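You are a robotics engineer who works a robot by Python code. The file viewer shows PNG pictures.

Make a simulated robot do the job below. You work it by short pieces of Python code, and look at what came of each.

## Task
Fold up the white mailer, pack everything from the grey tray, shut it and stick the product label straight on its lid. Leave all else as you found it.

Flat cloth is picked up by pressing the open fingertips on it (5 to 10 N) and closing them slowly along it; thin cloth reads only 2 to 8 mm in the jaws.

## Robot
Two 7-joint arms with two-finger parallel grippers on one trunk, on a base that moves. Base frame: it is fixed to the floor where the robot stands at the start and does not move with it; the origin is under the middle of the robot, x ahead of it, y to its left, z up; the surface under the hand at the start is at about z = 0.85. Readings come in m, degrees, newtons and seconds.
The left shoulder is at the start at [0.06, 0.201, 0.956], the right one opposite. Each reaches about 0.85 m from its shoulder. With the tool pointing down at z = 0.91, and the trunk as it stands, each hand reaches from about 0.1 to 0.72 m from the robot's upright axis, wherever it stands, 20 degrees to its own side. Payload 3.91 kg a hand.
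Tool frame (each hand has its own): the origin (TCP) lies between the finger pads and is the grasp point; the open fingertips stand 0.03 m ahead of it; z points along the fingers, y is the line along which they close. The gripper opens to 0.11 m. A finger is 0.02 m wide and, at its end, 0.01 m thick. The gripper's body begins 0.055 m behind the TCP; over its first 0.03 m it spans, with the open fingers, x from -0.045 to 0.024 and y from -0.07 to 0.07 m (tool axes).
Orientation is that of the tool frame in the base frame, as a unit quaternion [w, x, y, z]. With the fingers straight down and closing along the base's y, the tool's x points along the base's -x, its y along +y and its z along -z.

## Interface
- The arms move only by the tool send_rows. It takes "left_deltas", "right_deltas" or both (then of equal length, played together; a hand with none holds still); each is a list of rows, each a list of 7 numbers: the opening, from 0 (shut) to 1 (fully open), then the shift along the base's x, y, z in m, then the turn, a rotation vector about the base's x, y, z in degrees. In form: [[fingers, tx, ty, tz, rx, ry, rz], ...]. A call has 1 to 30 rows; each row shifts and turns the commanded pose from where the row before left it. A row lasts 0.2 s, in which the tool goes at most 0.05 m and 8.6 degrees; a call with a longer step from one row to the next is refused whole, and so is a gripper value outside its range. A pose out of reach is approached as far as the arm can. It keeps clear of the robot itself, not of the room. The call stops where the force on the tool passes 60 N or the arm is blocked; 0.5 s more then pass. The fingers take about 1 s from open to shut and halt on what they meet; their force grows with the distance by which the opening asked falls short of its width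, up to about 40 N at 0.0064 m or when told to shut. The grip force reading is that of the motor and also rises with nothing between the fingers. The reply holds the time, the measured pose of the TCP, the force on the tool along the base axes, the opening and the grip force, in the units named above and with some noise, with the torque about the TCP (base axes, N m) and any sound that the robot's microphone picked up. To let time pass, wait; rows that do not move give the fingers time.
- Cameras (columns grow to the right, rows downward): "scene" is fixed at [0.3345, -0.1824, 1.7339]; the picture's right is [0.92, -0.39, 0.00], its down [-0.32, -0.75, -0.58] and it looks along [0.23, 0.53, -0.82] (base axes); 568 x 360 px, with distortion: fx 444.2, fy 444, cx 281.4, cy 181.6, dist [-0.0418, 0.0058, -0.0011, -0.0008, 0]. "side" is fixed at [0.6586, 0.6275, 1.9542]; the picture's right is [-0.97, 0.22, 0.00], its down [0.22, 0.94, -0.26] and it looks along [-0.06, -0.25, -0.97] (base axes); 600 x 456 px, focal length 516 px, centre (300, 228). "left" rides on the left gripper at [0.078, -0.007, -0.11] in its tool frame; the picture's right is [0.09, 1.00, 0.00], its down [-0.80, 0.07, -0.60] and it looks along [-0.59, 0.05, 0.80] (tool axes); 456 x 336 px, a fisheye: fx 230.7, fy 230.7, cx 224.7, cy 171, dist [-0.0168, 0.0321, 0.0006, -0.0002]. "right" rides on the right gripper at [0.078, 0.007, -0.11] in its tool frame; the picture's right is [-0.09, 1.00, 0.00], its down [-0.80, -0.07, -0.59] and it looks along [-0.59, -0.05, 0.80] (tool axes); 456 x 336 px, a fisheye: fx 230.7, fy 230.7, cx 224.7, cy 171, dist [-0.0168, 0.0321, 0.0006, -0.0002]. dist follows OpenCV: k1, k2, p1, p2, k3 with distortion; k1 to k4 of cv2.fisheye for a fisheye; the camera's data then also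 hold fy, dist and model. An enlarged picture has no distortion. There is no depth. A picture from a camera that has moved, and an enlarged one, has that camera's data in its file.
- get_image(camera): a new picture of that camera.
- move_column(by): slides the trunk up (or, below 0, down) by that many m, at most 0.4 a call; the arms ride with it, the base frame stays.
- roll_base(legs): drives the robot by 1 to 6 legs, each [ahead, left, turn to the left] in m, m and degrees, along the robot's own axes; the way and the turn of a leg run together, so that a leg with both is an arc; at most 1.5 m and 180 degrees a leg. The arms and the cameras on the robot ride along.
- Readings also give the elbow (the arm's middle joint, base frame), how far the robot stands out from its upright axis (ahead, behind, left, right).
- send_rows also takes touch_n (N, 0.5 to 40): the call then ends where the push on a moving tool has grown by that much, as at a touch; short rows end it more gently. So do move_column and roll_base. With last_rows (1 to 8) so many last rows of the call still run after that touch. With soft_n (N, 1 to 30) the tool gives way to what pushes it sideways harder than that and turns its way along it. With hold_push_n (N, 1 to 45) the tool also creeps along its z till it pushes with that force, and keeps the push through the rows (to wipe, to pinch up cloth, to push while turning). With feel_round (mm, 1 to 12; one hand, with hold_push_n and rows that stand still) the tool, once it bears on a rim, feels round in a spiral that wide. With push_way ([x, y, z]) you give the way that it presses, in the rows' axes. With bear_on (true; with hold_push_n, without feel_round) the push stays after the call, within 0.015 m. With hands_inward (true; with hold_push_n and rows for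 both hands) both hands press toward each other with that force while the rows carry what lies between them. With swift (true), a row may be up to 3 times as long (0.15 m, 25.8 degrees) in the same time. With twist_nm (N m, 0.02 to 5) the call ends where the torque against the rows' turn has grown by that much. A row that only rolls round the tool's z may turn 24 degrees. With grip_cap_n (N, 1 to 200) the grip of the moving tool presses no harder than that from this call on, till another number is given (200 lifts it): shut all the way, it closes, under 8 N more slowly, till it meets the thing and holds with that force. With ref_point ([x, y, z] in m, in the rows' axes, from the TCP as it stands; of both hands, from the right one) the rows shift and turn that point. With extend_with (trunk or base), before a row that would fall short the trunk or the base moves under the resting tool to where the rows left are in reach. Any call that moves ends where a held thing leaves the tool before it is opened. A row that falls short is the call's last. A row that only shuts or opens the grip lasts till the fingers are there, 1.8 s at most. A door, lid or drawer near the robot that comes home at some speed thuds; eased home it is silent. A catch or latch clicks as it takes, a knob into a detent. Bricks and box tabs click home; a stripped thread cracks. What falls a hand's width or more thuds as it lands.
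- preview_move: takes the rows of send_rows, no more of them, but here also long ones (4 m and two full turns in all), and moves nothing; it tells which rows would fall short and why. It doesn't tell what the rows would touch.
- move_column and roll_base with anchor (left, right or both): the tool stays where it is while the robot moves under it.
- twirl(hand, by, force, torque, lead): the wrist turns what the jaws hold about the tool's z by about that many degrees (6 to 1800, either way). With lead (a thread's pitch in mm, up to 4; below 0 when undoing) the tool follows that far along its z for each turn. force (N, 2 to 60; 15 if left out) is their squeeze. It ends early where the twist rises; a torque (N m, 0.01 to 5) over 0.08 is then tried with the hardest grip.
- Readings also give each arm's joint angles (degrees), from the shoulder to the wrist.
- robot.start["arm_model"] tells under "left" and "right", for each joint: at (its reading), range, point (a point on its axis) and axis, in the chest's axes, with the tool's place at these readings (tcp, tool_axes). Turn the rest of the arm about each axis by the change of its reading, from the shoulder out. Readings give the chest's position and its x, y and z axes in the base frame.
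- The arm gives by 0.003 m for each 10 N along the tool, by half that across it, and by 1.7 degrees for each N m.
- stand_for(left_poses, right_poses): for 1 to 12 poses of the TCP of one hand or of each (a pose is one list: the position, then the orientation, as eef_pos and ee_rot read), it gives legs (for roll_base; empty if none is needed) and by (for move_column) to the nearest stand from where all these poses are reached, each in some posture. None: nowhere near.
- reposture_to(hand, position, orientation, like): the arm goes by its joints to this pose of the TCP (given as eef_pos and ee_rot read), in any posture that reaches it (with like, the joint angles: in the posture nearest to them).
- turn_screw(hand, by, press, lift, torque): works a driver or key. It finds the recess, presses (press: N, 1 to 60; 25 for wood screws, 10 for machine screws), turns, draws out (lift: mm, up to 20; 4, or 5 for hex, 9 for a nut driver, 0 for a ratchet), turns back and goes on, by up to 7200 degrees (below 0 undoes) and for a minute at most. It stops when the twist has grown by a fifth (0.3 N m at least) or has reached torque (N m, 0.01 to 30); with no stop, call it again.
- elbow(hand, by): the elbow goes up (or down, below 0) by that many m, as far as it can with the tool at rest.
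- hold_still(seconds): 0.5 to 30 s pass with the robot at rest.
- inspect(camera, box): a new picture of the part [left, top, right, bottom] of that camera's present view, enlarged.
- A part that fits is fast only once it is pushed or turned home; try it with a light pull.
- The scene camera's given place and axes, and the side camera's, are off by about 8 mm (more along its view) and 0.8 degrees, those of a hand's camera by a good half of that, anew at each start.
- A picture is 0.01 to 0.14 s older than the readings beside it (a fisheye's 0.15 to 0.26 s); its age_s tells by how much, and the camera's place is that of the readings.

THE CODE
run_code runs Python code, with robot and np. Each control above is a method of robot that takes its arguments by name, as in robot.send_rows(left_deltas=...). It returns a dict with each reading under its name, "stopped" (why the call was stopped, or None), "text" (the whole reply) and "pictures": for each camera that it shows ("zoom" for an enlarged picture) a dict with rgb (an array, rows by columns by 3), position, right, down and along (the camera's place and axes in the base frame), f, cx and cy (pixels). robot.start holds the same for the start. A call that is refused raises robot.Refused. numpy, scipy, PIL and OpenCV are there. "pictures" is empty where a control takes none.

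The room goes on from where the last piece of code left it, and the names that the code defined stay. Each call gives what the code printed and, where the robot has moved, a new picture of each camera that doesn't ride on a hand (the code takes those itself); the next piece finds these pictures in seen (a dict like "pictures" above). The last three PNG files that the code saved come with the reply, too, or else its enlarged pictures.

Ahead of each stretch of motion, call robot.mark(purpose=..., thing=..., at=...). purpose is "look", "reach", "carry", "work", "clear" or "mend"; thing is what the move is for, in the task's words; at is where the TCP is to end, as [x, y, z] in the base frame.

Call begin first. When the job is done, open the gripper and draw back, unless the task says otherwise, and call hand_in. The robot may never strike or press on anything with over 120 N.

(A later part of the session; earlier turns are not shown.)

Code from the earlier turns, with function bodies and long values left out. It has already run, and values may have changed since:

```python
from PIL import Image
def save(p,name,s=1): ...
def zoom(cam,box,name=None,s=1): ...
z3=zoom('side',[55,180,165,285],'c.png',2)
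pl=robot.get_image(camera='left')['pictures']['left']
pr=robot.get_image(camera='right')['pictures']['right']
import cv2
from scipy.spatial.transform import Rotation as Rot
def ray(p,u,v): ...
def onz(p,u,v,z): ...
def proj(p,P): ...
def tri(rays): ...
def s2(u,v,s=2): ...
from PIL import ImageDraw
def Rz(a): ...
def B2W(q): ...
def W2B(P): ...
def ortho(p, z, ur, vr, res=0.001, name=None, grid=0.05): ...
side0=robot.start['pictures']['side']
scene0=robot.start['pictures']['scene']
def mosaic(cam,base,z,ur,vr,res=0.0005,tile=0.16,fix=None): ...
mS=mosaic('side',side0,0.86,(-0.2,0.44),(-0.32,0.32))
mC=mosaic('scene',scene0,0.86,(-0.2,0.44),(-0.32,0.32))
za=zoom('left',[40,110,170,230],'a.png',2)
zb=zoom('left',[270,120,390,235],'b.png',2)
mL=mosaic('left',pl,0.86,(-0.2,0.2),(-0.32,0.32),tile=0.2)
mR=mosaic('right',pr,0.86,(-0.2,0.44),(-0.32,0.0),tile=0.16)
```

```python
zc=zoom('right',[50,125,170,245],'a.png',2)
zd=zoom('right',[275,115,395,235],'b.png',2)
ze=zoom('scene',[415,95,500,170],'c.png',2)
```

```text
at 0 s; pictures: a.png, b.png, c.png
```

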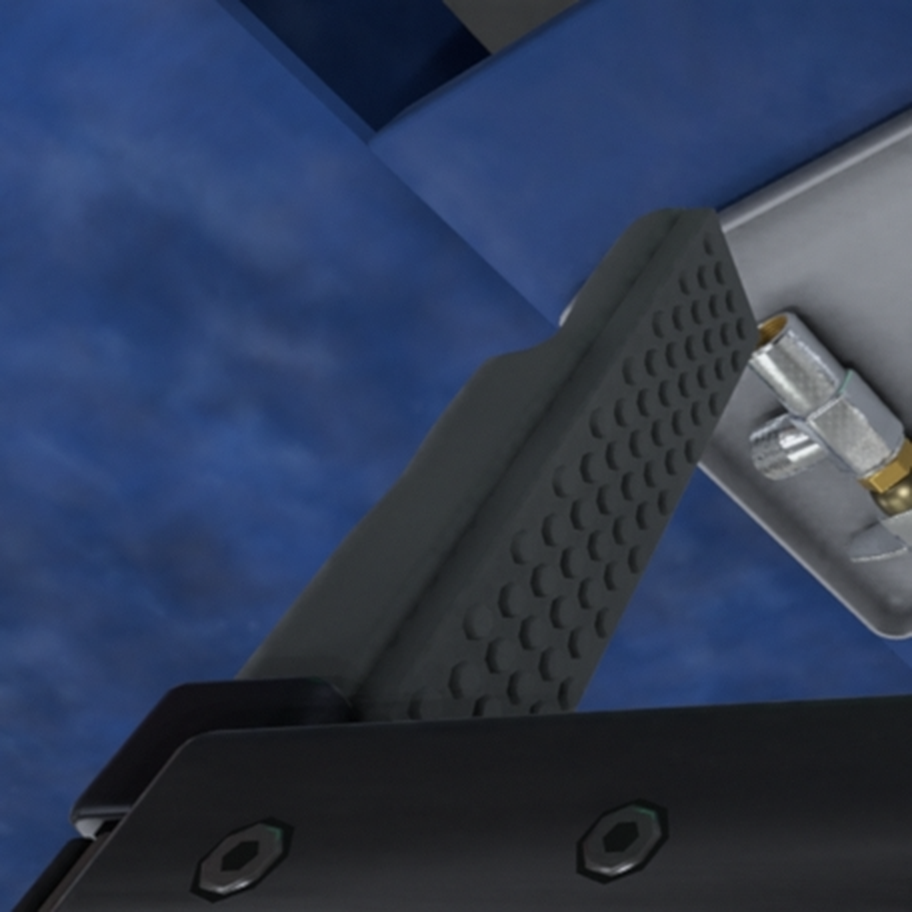

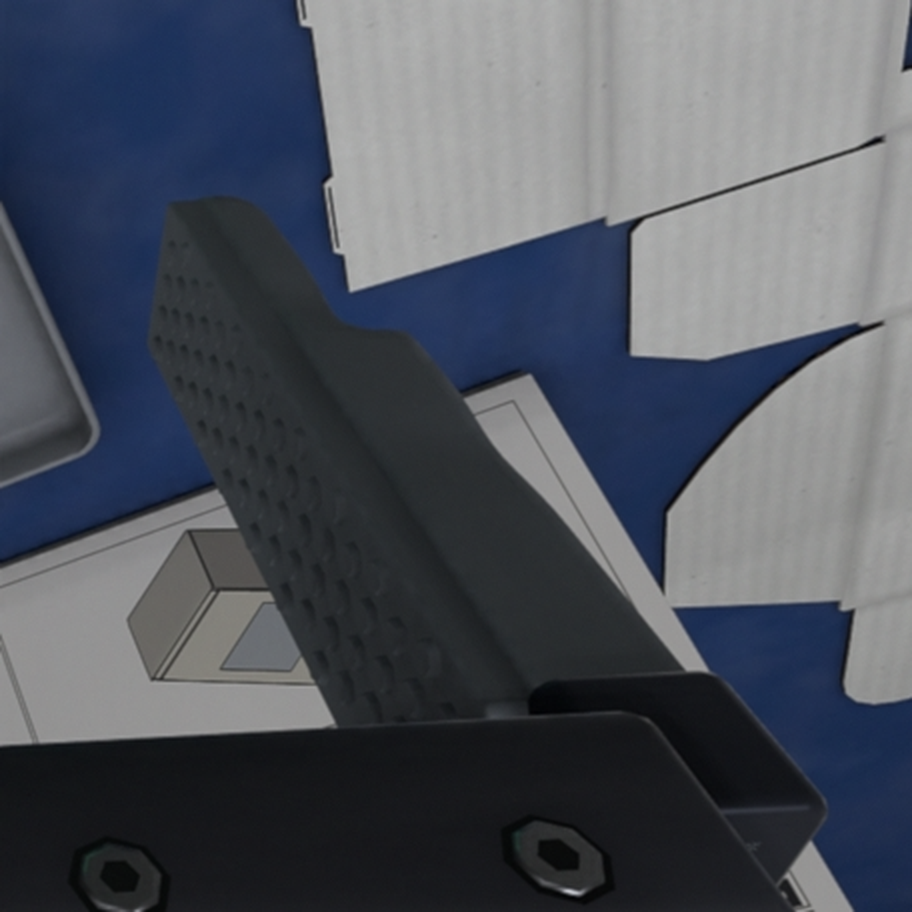

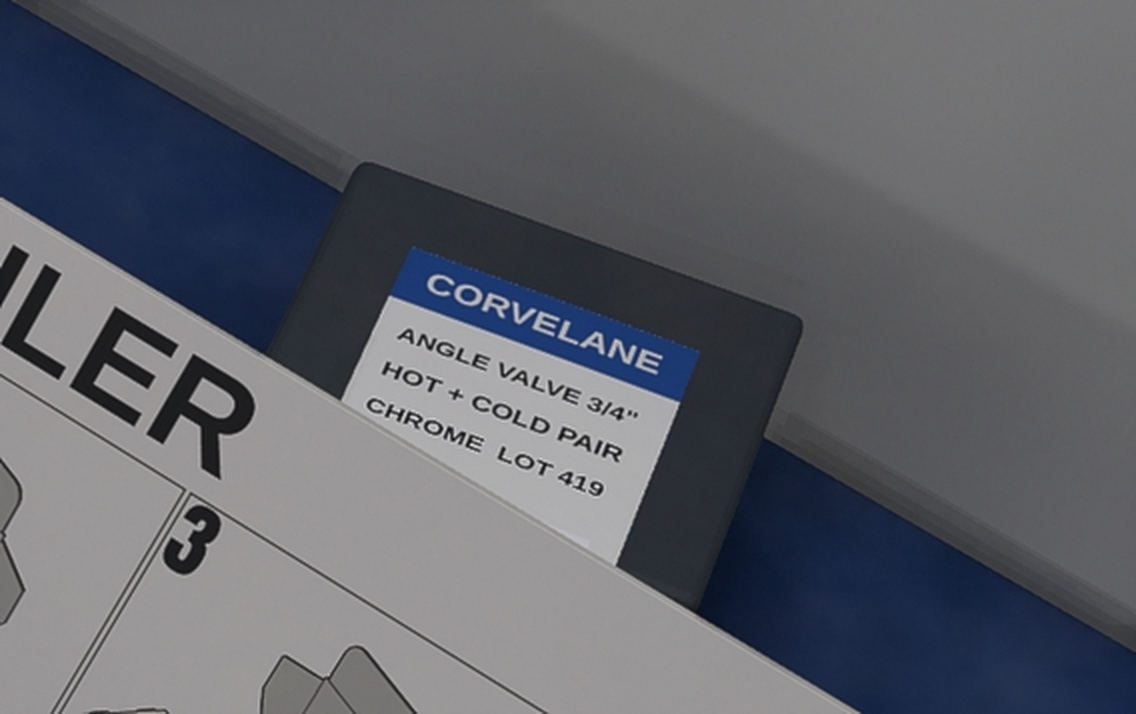

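```python
from scipy.optimize import least_squares
def Rcam(p): 
    M=np.stack([p['right'],p['down'],p['along']],1).astype(float)
    U,S,Vt=np.linalg.svd(M); return U@Vt
def quat2R(q): return Rot.from_quat([q[1],q[2],q[3],q[0]]).as_matrix()
def R2quat(R):
    q=Rot.from_matrix(R).as_quat(); return [float(q[3]),float(q[0]),float(q[1]),float(q[2])]
OBS=[] # (cam, pos, Rc, dir_cam, key, sigma_rad, toolpose or None)
def addray(cam,p,d,key,sig,tool=None):
    Rc=Rcam(p); OBS.append((cam,np.array(p['position'],float),Rc,Rc.T@d,key,sig,tool))
def addpx(cam,p,u,v,key,sig,tool=None): addray(cam,p,ray(p,u,v)[1],key,sig,tool)
def addmos(cam,p,m,u0,v0,D,sigm):
    g=cv2.cvtColor(m,cv2.COLOR_RGB2GRAY)
    for k,(x,y) in D.items():
        P=B2W([u0-y*0.0005,v0-x*0.0005,0.86]); d=P-np.array(p['position']); L=np.linalg.norm(d)
        addray(cam,p,d/L,'b_'+k,sigm/L)
DS=dict(inL_b=(70,737),inL_f=(70,1030),inR_b=(1209,737),inR_f=(1210,1031),earBL=(248,605),earBR=(1029,605),earFL=(249,1162),earFR=(1030,1163),frontL=(398,1198),frontR=(881,1198),dLt=(275,321),dLb=(275,432),dRt=(1000,321),dRb=(1000,432),lidL=(412,258),lidR=(863,258),owL_b=(234,723),owL_f=(235,1045),owR_b=(1044,723),owR_f=(1044,1045),sLB=(404.5,800),sLF=(404.5,967.5),sRB=(872.5,800),sRF=(873,967.5))
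DC=dict(inL_b=(34,715),inR_b=(1168,710),earBL=(211,582),earBR=(990,579),earFL=(218,1136),frontL=(368,1171),frontR=(848,1167),dLt=(236,299),dLb=(237,410),lidL=(373,237),lidR=(824,236),owL_b=(199,700),sLB=(369.5,775.5))
DL=dict(inL_b=(77,242),inL_f=(76,535),inR_b=(1202,253),inR_f=(1199,544),earBL=(254,114),earBR=(1026,119),earFL=(251,665),earFR=(1021,672),frontL=(400,702),frontR=(873,707),owL_b=(240,230),owR_b=(1039,237),owR_f=(1036,557),sLB=(407,308),sLF=(406,474),sRB=(869,312),sRF=(868,478.5))
DR=dict(inR_b=(567,727),inR_f=(563,1020),earBR=(390,595),earFR=(383,1150),frontR=(236,1185),lidR=(233,252),dRb=(366,425),owR_b=(404,712),owR_f=(400,1033),sRB=(232,787),sRF=(229.5,953.5))
addmos('side',side0,mS,0.44,0.32,DS,0.0004); addmos('scene',scene0,mC,0.44,0.32,DC,0.0004)
addmos('left',pl,mL,0.2,0.32,DL,0.0005); addmos('right',pr,mR,0.44,0.0,DR,0.0005)
st=robot.start
TL0=(np.array(st['left_eef_pos']),quat2R(st['left_ee_rot'])); TR0=(np.array(st['right_eef_pos']),quat2R(st['right_ee_rot']))
for cam,p,T,lst in [('left',za,TL0,[('t_mp',738,232),('t_mm',759,358)]),('left',zb,TL0,[('t_pp',195,223),('t_pm',149,357)]),
                    ('right',zc,TR0,[('t_mp',714,209),('t_mm',759,333)]),('right',zd,TR0,[('t_pp',170,204),('t_pm',149,345)])]:
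    for k,u,v in lst: addpx(cam,p,*s2(u,v),k,0.004,T)
addpx('side',z3,*s2(580,662),'labTL',0.0004); addpx('scene',ze,*s2(413,247),'labTL',0.0004)
addpx('side',z3,*s2(346,463),'labTR',0.0004); addpx('scene',ze,*s2(700,351),'labTR',0.0004)
addpx('side',z3,*s2(637,598),'labML',0.0004); addpx('scene',ze,*s2(389,296),'labML',0.0004)
addpx('side',z3,*s2(406,401),'labMR',0.0004); addpx('scene',ze,*s2(679,402),'labMR',0.0004)
TOOLP={'t_mp':[0.01,-0.055,0.03],'t_mm':[-0.01,-0.055,0.03],'t_pp':[0.01,0.055,0.03],'t_pm':[-0.01,0.055,0.03]}
CAMS=['scene','side','left','right']
CAL={c:np.zeros(6) for c in CAMS}
ZT=[0.853,0.01]
def bundle(verbose=True):
    keys=sorted({o[4] for o in OBS}); X0=[]
    for k in keys:
        if k in TOOLP: X0.append(np.array(TOOLP[k],float)); continue
        rs=[(o[1],o[2]@o[3]) for o in OBS if o[4]==k]
        if k.startswith('b_'): o,d=rs[0]; X0.append(o+d*(0.856-o[2])/d[2])
        else: X0.append(tri(rs)[0])
    X0=np.array(X0); ki={k:i for i,k in enumerate(keys)}
    def f(x):
        cal=x[:24].reshape(4,6); zt=x[24]; X=x[25:].reshape(-1,3); r=[]
        Rs=[Rot.from_rotvec(c[3:]).as_matrix() for c in cal]
        for cam,pos,Rc,d,k,sig,T in OBS:
            ci=CAMS.index(cam); P=X[ki[k]]
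            if T is not None: P=T[0]+T[1]@P
            q=(Rc@Rs[ci]).T@(P-pos-Rc@cal[ci,:3]); q=q/np.linalg.norm(q)
            r.append((q-d)/sig)
        r=list(np.concatenate(r))
        for i in range(4):
            s=1 if i<2 else 0.55
            r+=list(cal[i,:3]/(np.array([0.005,0.005,0.008])*s))+list(cal[i,3:]/(np.radians(0.5)*s))
        r.append((zt-ZT[0])/ZT[1])
        for k in keys:
            if k.startswith('b_'): r.append((X[ki[k],2]-zt)/0.0003)
            if k in TOOLP: r+=list((X[ki[k]]-TOOLP[k])/0.0007)
        return np.array(r)
    s=least_squares(f,np.r_[np.zeros(24),ZT[0],X0.ravel()],x_scale=0.001)
    cov=np.linalg.inv(s.jac.T@s.jac)
    for i,c in enumerate(CAMS): CAL[c]=s.x[6*i:6*i+6]
    PT={k:s.x[25:].reshape(-1,3)[i] for k,i in ki.items()}
    if verbose:
        print('chi2',2*s.cost,len(s.fun)-len(s.x),'zt',s.x[24],np.sqrt(cov[24,24]))
        for c in CAMS: print(c,CAL[c][:3]*1000,np.degrees(CAL[c][3:]))
        print('sd of first point',np.sqrt(np.diag(cov)[25:28]))
        for j,o in enumerate(OBS):
            e=np.linalg.norm(s.fun[3*j:3*j+3])
            if e>2.5: print('big',o[0],o[4],e)
    return PT
PT=bundle()
for k,v in PT.items(): print(k, v if k in TOOLP else W2B(v))
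```

```text
chi2 52.53422144820208 183 zt 0.8510699213880013 0.0017607770359681185
scene [ -3.1173   8.9785 -10.041 ] [-0.4555  0.4113  0.4441]
side [-3.8853  0.6377  9.7626] [-0.4358  0.0799  0.2804]
left [ 2.142  -1.2875  4.2731] [ 0.2682  0.2308 -0.2592]
right [ 1.5711 -5.7412  8.1773] [-0.0785  0.4775 -0.1884]
sd of first point [0.0017 0.002  0.0018]
b_dLb [0.2314 0.1864 0.8511]
b_dLt [0.2869 0.1862 0.8511]
b_dRb [ 0.2297 -0.1758  0.851 ]
b_dRt [ 0.2851 -0.1759  0.8511]
b_earBL [0.145  0.2004 0.8511]
b_earBR [ 0.1437 -0.1894  0.8512]
b_earFL [-0.133   0.2011  0.8511]
b_earFR [-0.1345 -0.1884  0.8511]
b_frontL [-0.1513  0.1264  0.851 ]
b_frontR [-0.152  -0.1142  0.8509]
b_inL_b [0.0794 0.2897 0.8511]
b_inL_f [-0.0673  0.2904  0.851 ]
b_inR_b [ 0.0773 -0.2784  0.8512]
b_inR_f [-0.0691 -0.2781  0.8511]
b_lidL [0.3179 0.1175 0.851 ]
b_lidR [ 0.3168 -0.1081  0.8509]
b_owL_b [0.0862 0.2075 0.8511]
b_owL_f [-0.0747  0.2079  0.8511]
b_owR_b [ 0.0848 -0.1965  0.8511]
b_owR_f [-0.0759 -0.1959  0.851 ]
b_sLB [0.0474 0.1226 0.8511]
b_sLF [-0.0362  0.1229  0.8511]
b_sRB [ 0.0467 -0.1109  0.8512]
b_sRF [-0.0369 -0.1107  0.8511]
labML [ 0.5182 -0.358   0.9242]
labMR [ 0.5436 -0.4292  0.9243]
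labTL [ 0.5365 -0.3515  0.9243]
labTR [ 0.5621 -0.4228  0.9244]
t_mm [-0.0097 -0.0554  0.03  ]
t_mp [ 0.0097 -0.0553  0.0297]
t_pm [-0.0098  0.0554  0.03  ]
t_pp [0.0096 0.0553 0.0297]
at 0 s; pictures: none, as the robot has not moved
```

```python
def fix(p,cam):
    if p.get('fixed'): return p
    q=dict(p); Rc=Rcam(p); c=CAL[cam]
    q['position']=np.array(p['position'])+Rc@c[:3]
    R=Rc@Rot.from_rotvec(c[3:]).as_matrix()
    q['right'],q['down'],q['along']=R[:,0],R[:,1],R[:,2]; q['fixed']=True; q['raw']=p
    return q
cw=np.mean([PT[k] for k in ['b_sLB','b_sLF','b_sRB','b_sRF']],0)
dv=(PT['b_inL_b']+PT['b_inL_f']-PT['b_inR_b']-PT['b_inR_f'])
TH=np.arctan2(dv[1],dv[0])-np.pi/2; C0=np.array([cw[0],cw[1],0.])
TH0,C00=TH,C0.copy()
print(np.degrees(TH),C0)
for k,v in PT.items():
    if k not in TOOLP: print(k,W2B(v))
S0=fix(side0,'side'); K0=fix(scene0,'scene')
print('stand top L',W2B(tri([ray(S0,236,228),ray(K0,338,80)])[0]),tri([ray(S0,236,228),ray(K0,338,80)])[1])
print('stand top R',W2B(tri([ray(S0,108,49),ray(K0,531,196)])[0]),tri([ray(S0,108,49),ray(K0,531,196)])[1])
print('stand bot L',W2B(tri([ray(S0,309,218),ray(K0,287,194)])[0]))
for n,(u,v) in dict(footBL=(238,269),footBR=(133,125),edge1=(600,349),edge2=(308,0),left1=(510,455),left2=(600,378),back1=(16,172),back2=(192,455)).items(): print(n,W2B(onz(S0,u,v,0.849)))
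for n,(u,v) in dict(base1=(565,297),base2=(600,270)).items(): print(n,W2B(onz(S0,u,v,0.0)))
for n,(u,v) in dict(corner=(247,6),l=(130,75)).items(): print(n,W2B(onz(K0,u,v,0.849)))
Z3=fix(z3,'side')
for n,(u,v) in dict(labBL=(917,297),labBR=(685,104),labTL=(580,662),labTR=(346,463),barL=(885,405),barR=(580,151),barL2=(866,426),barR2=(558,174),bodyBL=(565,808),bodyBR=(208,497)).items(): print(n,W2B(onz(Z3,*s2(u,v),0.9243)))
print('robot',W2B([0,0,0]))
zoom('side',[380,0,600,330],'a.png',2)
zoom('scene',[0,100,230,360],'b.png',2)
```

```text
18.10388190451826 [0.3761 0.5094 0.    ]
b_dLb [0.2255 0.1812 0.8511]
b_dLt [0.2811 0.1811 0.8511]
b_dRb [ 0.225 -0.181  0.851]
b_dRt [ 0.2805 -0.181   0.8511]
b_earBL [0.1391 0.1949 0.8511]
b_earBR [ 0.1391 -0.1949  0.8512]
b_earFL [-0.1389  0.1947  0.8511]
b_earFR [-0.139  -0.1949  0.8511]
b_frontL [-0.1569  0.1199  0.851 ]
b_frontR [-0.1568 -0.1207  0.8509]
b_inL_b [0.0732 0.284  0.8511]
b_inL_f [-0.0735  0.2842  0.851 ]
b_inR_b [ 0.073  -0.2842  0.8512]
b_inR_f [-0.0733 -0.2844  0.8511]
b_lidL [0.3123 0.1125 0.851 ]
b_lidR [ 0.312  -0.113   0.8509]
b_owL_b [0.0802 0.2018 0.8511]
b_owL_f [-0.0806  0.2016  0.8511]
b_owR_b [ 0.0802 -0.2023  0.8511]
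b_owR_f [-0.0805 -0.2022  0.851 ]
b_sLB [0.0418 0.1168 0.8511]
b_sLF [-0.0418  0.1168  0.8511]
b_sRB [ 0.0418 -0.1167  0.8512]
b_sRF [-0.0418 -0.1168  0.8511]
labML [ 0.5142 -0.3622  0.9242]
labMR [ 0.5398 -0.4334  0.9243]
labTL [ 0.5325 -0.3557  0.9243]
labTR [ 0.5583 -0.4269  0.9244]
stand top L [ 0.2843 -0.2159  1.1109] [0.0036998406622140035, 0.00369984066221402]
stand top R [ 0.3202 -0.6322  1.115 ] [0.0003249039471004716, 0.0003249039471005063]
stand bot L [ 0.1318 -0.2285  0.8528]
footBL [ 0.3218 -0.2122  0.849 ]
footBR [ 0.3628 -0.6319  0.849 ]
edge1 [-0.2356  0.3229  0.849 ]
edge2 [-0.1596 -0.7089  0.849 ]
left1 [0.047  0.3892 0.849 ]
left2 [-0.1985  0.3678  0.849 ]
back1 [ 0.6406 -0.6655  0.849 ]
back2 [0.5825 0.0635 0.849 ]
base1 [-0.6667  0.34    0.    ]
base2 [-0.8455  0.3284  0.    ]
corner [0.5423 0.4295 0.849 ]
l [0.0678 0.3917 0.849 ]
labBL [ 0.4253 -0.3935  0.9243]
labBR [ 0.4509 -0.4654  0.9243]
labTL [ 0.5323 -0.3555  0.9243]
labTR [ 0.5583 -0.427   0.9243]
barL [ 0.4438 -0.3738  0.9243]
barR [ 0.4776 -0.4678  0.9243]
barL2 [ 0.45   -0.3716  0.9243]
barR2 [ 0.4846 -0.4653  0.9243]
bodyBL [ 0.5503 -0.3264  0.9243]
bodyBR [ 0.5895 -0.4363  0.9243]
robot [-0.5157 -0.3673  0.    ]
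at 0 s; pictures: a.png, b.png
```

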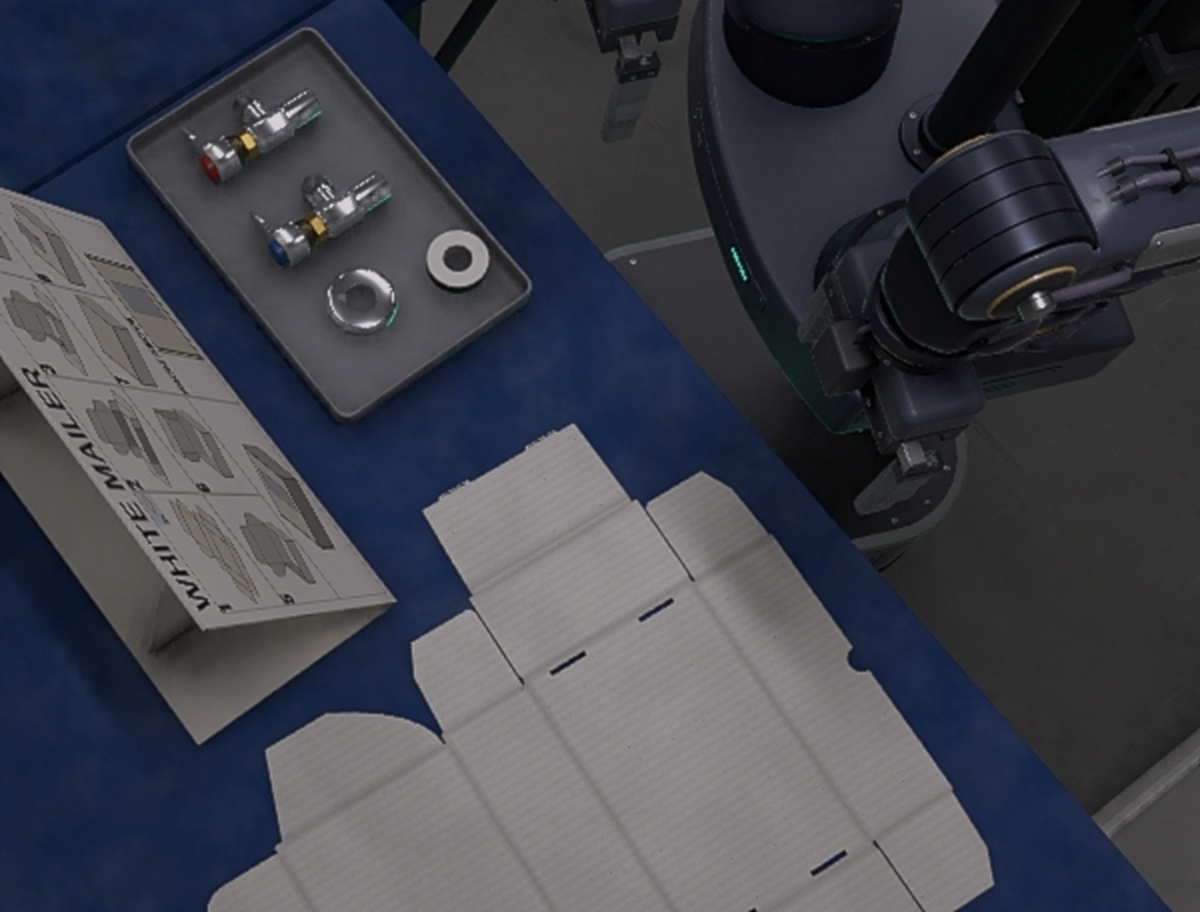

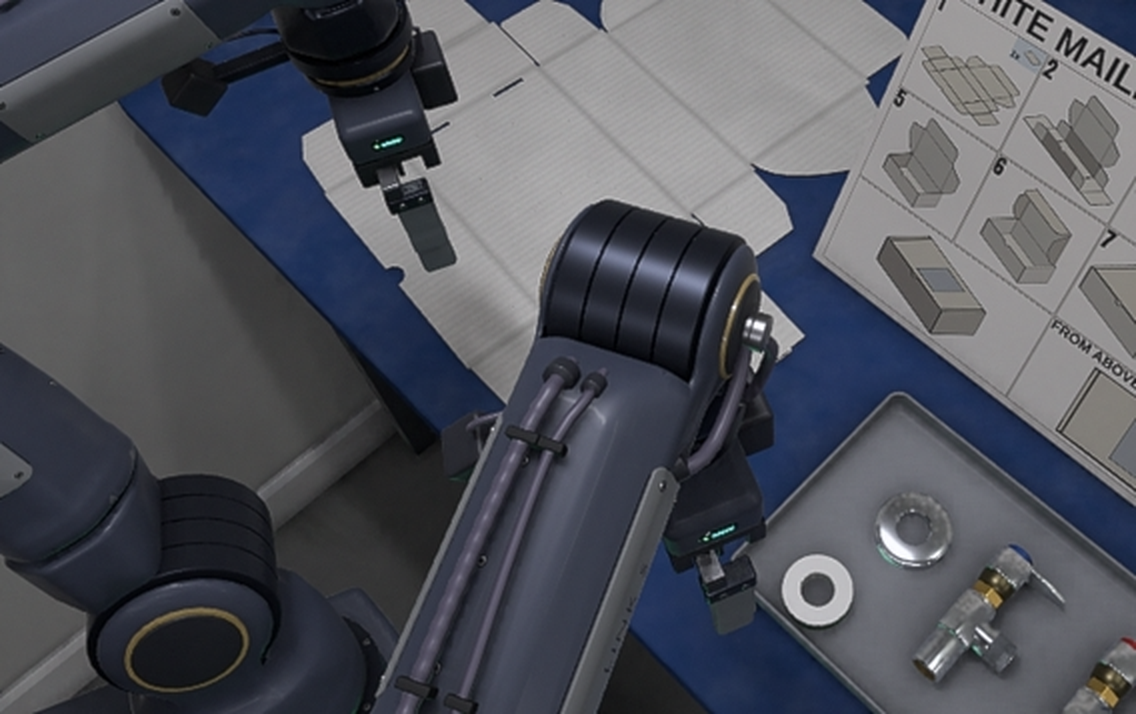

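```python
zq=fix(zoom('side',[380,0,600,330]),'side')
zl=fix(zoom('left',[0,0,260,90],'a.png',2),'left')
zr=fix(zoom('right',[0,0,300,150],'b.png',2),'right')
for z in (0.70,0.75,0.8):
    print(z,[onz(zq,*s2(u,v),z)[:2] for u,v in [(690,80),(738,265),(840,432),(1130,345),(810,50)]])
for z in (0.1,0.2,0.3):
    print(z,[onz(zq,*s2(u,v),z)[:2] for u,v in [(610,255),(700,232),(870,555),(962,470)]])
save(robot.get_image(camera='left')['pictures']['left'],'c.png',2.5)
```

```text
0.7 [array([ 0.1474, -0.1701]), array([0.1603, 0.0376]), array([0.1176, 0.2252]), array([-0.1784,  0.2035]), array([ 0.0198, -0.1758])]
0.75 [array([ 0.1681, -0.1381]), array([0.1804, 0.0612]), array([0.1395, 0.2412]), array([-0.1447,  0.2204]), array([ 0.0456, -0.1436])]
0.8 [array([ 0.1888, -0.1062]), array([0.2006, 0.0848]), array([0.1614, 0.2573]), array([-0.1109,  0.2374]), array([ 0.0714, -0.1115])]
0.1 [array([ 0.0926, -0.3027]), array([-0.0436, -0.3085]), array([-0.1293,  0.2124]), array([-0.2911,  0.1244])]
0.2 [array([ 0.1235, -0.2524]), array([-0.0053, -0.2579]), array([-0.0864,  0.2348]), array([-0.2394,  0.1516])]
0.3 [array([ 0.1543, -0.2021]), array([ 0.0329, -0.2073]), array([-0.0435,  0.2571]), array([-0.1878,  0.1787])]
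at 0 s; pictures: a.png, b.png, c.png
```

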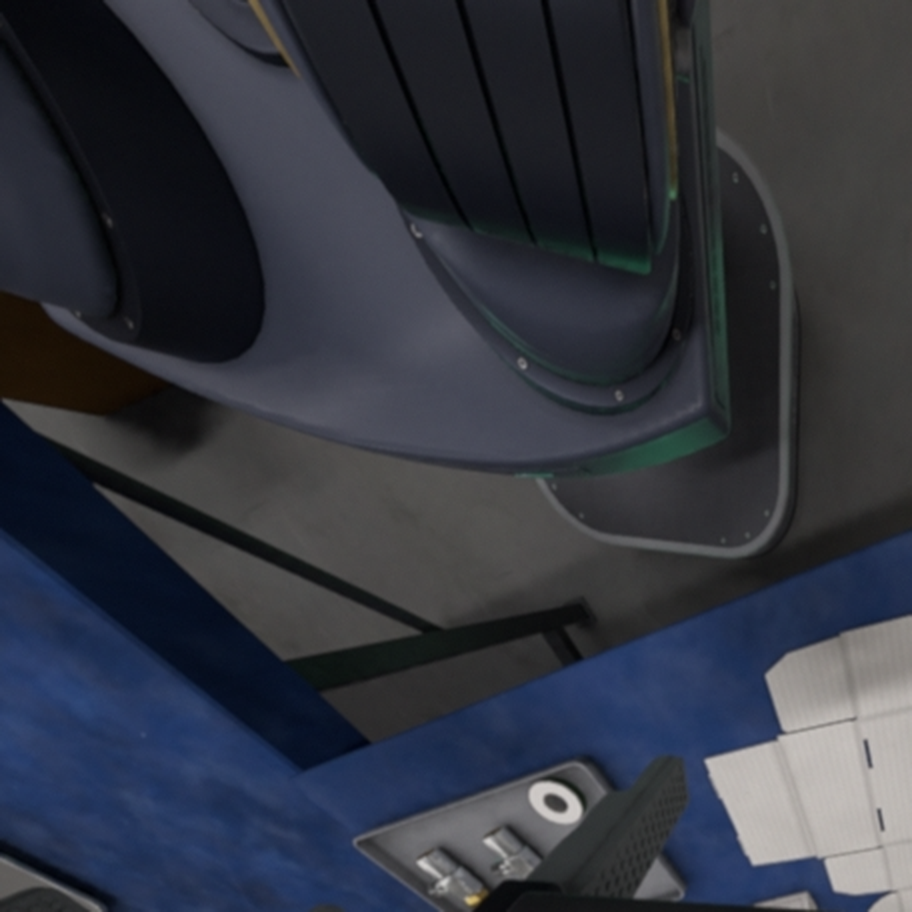

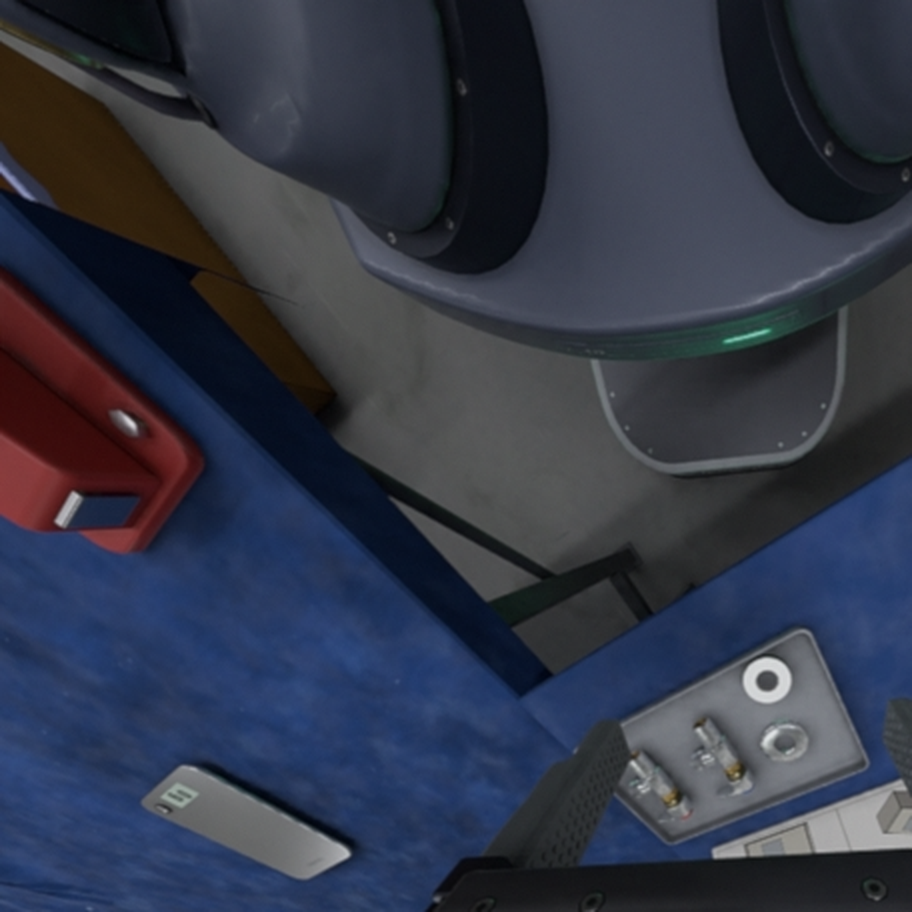

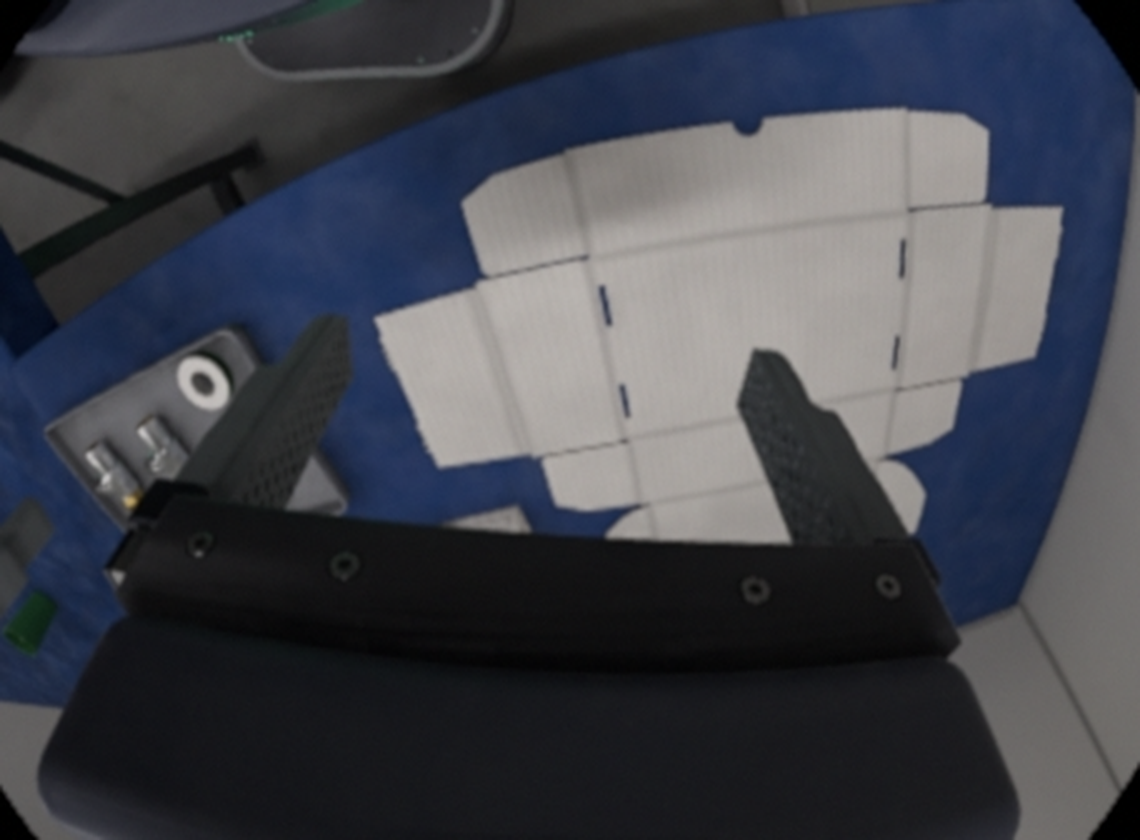

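```python
lib = r'''
def Rx(a): return Rot.from_rotvec([a,0,0]).as_matrix()
def Ry(a): return Rot.from_rotvec([0,a,0]).as_matrix()
def rv(ax,deg): ax=np.array(ax,float); return Rot.from_rotvec(ax/np.linalg.norm(ax)*np.radians(deg)).as_matrix()
RDOWN=np.diag([-1.,1,-1])
AM=robot.start['arm_model']
def fk(hand,q):
    m=AM[hand]; R=np.eye(3); t=np.zeros(3); pts=[]; axs=[]
    for i in range(7):
        a=np.array(m['axis'][i]); p=np.array(m['point'][i]); Ri=rv(a,q[i]-m['at'][i])
        pts.append(R@p+t); axs.append(R@a)
        t=R@(p-Ri@p)+t; R=R@Ri
    return R@np.array(m['tcp'])+t, R@np.array(m['tool_axes']).T, np.array(pts), np.array(axs)
def chest(r): return np.array(r['chest position']), np.array(r['chest axes']).T
def ik(hand,P,R,q0,ch,iters=60):
    Pc=ch[1].T@(P-ch[0]); Rc=ch[1].T@R; q=np.array(q0,float); lo,hi=np.array(AM[hand]['range']).T
    for _ in range(iters):
        p,Rr,pts,axs=fk(hand,q)
        e=np.r_[Pc-p,0.2*Rot.from_matrix(Rc@Rr.T).as_rotvec()]
        if np.linalg.norm(e)<2e-4: break
        J=np.r_[np.cross(axs,p-pts).T,0.2*axs.T]
        n=np.linalg.norm(e); e=e*min(1,0.04/n)
        dq=J.T@np.linalg.solve(J@J.T+1e-4*np.eye(6),e)
        q=np.clip(q+np.degrees(dq),lo+1,hi-1)
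    p,Rr,pts,axs=fk(hand,q)
    return q,np.linalg.norm(Pc-p),np.degrees(Rot.from_matrix(Rc@Rr.T).magnitude()),(ch[1]@pts.T).T+ch[0]
def handboxes(hand,w):
    s=-1 if hand=='left' else 1; h=w/2; B=[]
    for g in (1,-1):
        B.append(((-0.01,0.01),sorted((g*h,g*(h+0.010))),(0.008,0.03)))
        B.append(((-0.011,0.011),sorted((g*h,g*(h+0.016))),(-0.045,0.008)))
        B.append(((-0.014,0.014),sorted((g*h,g*(h+0.017))),(-0.066,-0.043)))
    B.append(((-0.024,0.024),(-0.05,0.05),(-0.07,-0.055)))
    B.append(((-0.026,0.026),(-0.053,0.053),(-0.122,-0.07)))
    B.append(((-0.046,-0.024),(-0.025,0.025),(-0.122,-0.08)))
    B.append(((-0.04,0.04),(-0.04,0.04),(-0.165,-0.122)))
    B.append(((0.062,0.1),(s*0.007-0.017,s*0.007+0.017),(-0.138,-0.098)))
    B.append(((0.03,0.085),(-0.008,0.008),(-0.14,-0.125)))
    return B
def boxedges(b):
    c=np.array([[x,y,z] for x in b[0] for y in b[1] for z in b[2]])
    return [(c[i],c[j]) for i in range(8) for j in range(i+1,8) if bin(i^j).count('1')==1]
def handpts(hand,w,P,R,step=0.006,wrist=True):
    out=[]
    for b in handboxes(hand,w):
        g=[np.linspace(a,c,max(2,int((c-a)/step)+1)) for a,c in b]
        G=np.stack(np.meshgrid(*g,indexing='ij'),-1); m=np.zeros(G.shape[:3],bool)
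        m[[0,-1]]=True; m[:,[0,-1]]=True; m[:,:,[0,-1]]=True; out.append(G[m])
    if wrist:
        i=np.arange(500)+0.5; ph=np.arccos(1-2*i/500); th=np.pi*(1+5**.5)*i
        out.append(0.06*np.stack([np.cos(th)*np.sin(ph),np.sin(th)*np.sin(ph),np.cos(ph)],1)+[0,0,-0.205])
    return np.concatenate(out)@R.T+P
ZB=0.8498
def panels(a):
    """a: dict of fold angles (deg); returns name -> (origin, R, polygon) in the box frame; polygon in local x (away from hinge), y"""
    g=lambda k: np.radians(a.get(k,0)); O={}
    def child(par,o,az,ang):
        po,pR=par; return (po+pR@np.array(o,float), pR@Rz(np.radians(az))@Ry(-ang))
    base=(np.array([0,0,ZB]),np.eye(3)); rect=lambda L,h:[(0,-h),(L,-h),(L,h),(0,h)]
    O['base']=base+([(-0.079,-0.1232),(0.079,-0.1232),(0.079,0.1232),(-0.079,0.1232)],)
    f=child(base,[-0.079,0,0],180,g('F')); O['F']=f+(rect(0.078,0.1202),)
    b=child(base,[0.079,0,0],0,g('B')); O['B']=b+(rect(0.0775,0.1202),)
    l=child(b,[0.0775,0,0],0,g('lid')); O['lid']=l+(rect(0.1548,0.1125),)
    O['tuck']=child(l,[0.1548,0,0],0,g('tuck'))+([(0,-0.1075),(0.052,-0.1075),(0.066,-0.102),(0.0723,-0.087),(0.0723,0.087),(0.066,0.102),(0.052,0.1075),(0,0.1075)],)
    for s,n in ((1,'L'),(-1,'R')):
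        ear=[(0,0.003),(0.072,0.003),(0.0755,0.007),(0.0755,0.06),(0.051,0.0725),(0,0.076)]
        O['eB'+n]=child(b,[0,s*0.1195,0],90*s,g('eB'+n))+([(x,-s*y) for x,y in ear],)
        O['eF'+n]=child(f,[0,-s*0.1195,0],-90*s,g('eF'+n))+([(x,s*y) for x,y in ear],)
        du=[(0,0.003),(0.01,0.004),(0.021,0.009),(0.036,0.021),(0.052,0.04),(0.07,0.069),(0.07,0.1245),(0,0.149)]
        O['d'+n]=child(l,[0,s*0.111,0],90*s,g('d'+n))+([(x,-s*y) for x,y in du],)
        o=child(base,[0,s*0.1232,0],90*s,g('o'+n)); O['o'+n]=o+(rect(0.078,0.0803),)
        t=child(o,[0.078,0,0],0,g('t'+n)); O['t'+n]=t+(rect(0.0066,0.0768),)
        O['i'+n]=child(t,[0.0066,0,0],0,g('i'+n))+([(0,-0.0765),(0.0764,-0.0733),(0.0764,0.0733),(0,0.0765)],)
    return O
def poly3(pn): o,R,pl=pn; return np.array([[x,y,0] for x,y in pl])@R.T+o
def panelpts(pn,step=0.003):
    from matplotlib.path import Path
    o,R,pl=pn; pl=np.array(pl); lo,hi=pl.min(0),pl.max(0)
    G=np.stack(np.meshgrid(np.arange(lo[0],hi[0],step),np.arange(lo[1],hi[1],step)),-1).reshape(-1,2)
    c=pl.astype(np.float32)*1000
    G=G[[cv2.pointPolygonTest(c,(float(x*1000),float(y*1000)),False)>=0 for x,y in G]]
    E=np.concatenate([np.linspace(pl[i],pl[(i+1)%len(pl)],max(2,int(np.linalg.norm(pl[i]-pl[(i+1)%len(pl)])/step)+1)) for i in range(len(pl))])
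    G=np.r_[G,E]; return np.c_[G,np.zeros(len(G))]@R.T+o
def draw(p,segs,name=None,s=2,im=None):
    if im is None:
        im=Image.fromarray(p['rgb']); im=im.resize((int(im.width*s),int(im.height*s)),Image.LANCZOS)
    d=ImageDraw.Draw(im,'RGBA')
    for a,b,c in segs:
        L=np.linspace(a,b,6)
        if ((L-p['position'])@p['along']).min()<0.01: continue
        q=(proj(p,L)+0.5)*s-0.5; d.line([tuple(x) for x in q],fill=c)
    if name: im.save(name)
    return im
def handsegs(hand,w,P,R,c=(255,255,0,200)): return [(P+R@a,P+R@b,c) for bx in handboxes(hand,w) for a,b in boxedges(bx)]
def boxsegs(a,c=(255,0,0,200),only=None):
    S=[]
    for k,pn in panels(a).items():
        if only and k not in only: continue
        q=B2W(poly3(pn)); S+=[(q[i],q[(i+1)%len(q)],c) for i in range(len(q))]
    return S
def Z(cam,box,name=None,s=2): return fix(zoom(cam,box,name,s),cam)
def G(cam): return fix(robot.get_image(camera=cam)['pictures'][cam],cam)
def Zat(cam,pts,name=None,s=2,m=6):
    b=fix(robot.start['pictures'][cam],cam) if cam in('scene','side') else G(cam)
    q=proj(b,pts); H,W=b['rgb'].shape[:2]
    return Z(cam,[int(max(0,q[:,0].min()-m)),int(max(0,q[:,1].min()-m)),int(min(W,q[:,0].max()+m)),int(min(H,q[:,1].max()+m))],name,s)
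'''.replace("    from matplotlib.path import Path\n","")
exec(lib)
p=Z('scene',[50,70,220,215]); draw(p,handsegs('left',0.11,*TL0)+boxsegs({}),'a.png')
p=Z('side',[440,40,590,200]); draw(p,handsegs('left',0.11,*TL0)+boxsegs({}),'b.png')
p=Z('side',[230,140,540,435]); draw(p,boxsegs({}),'c.png')
```

```text
at 0 s; pictures: a.png, b.png, c.png
```

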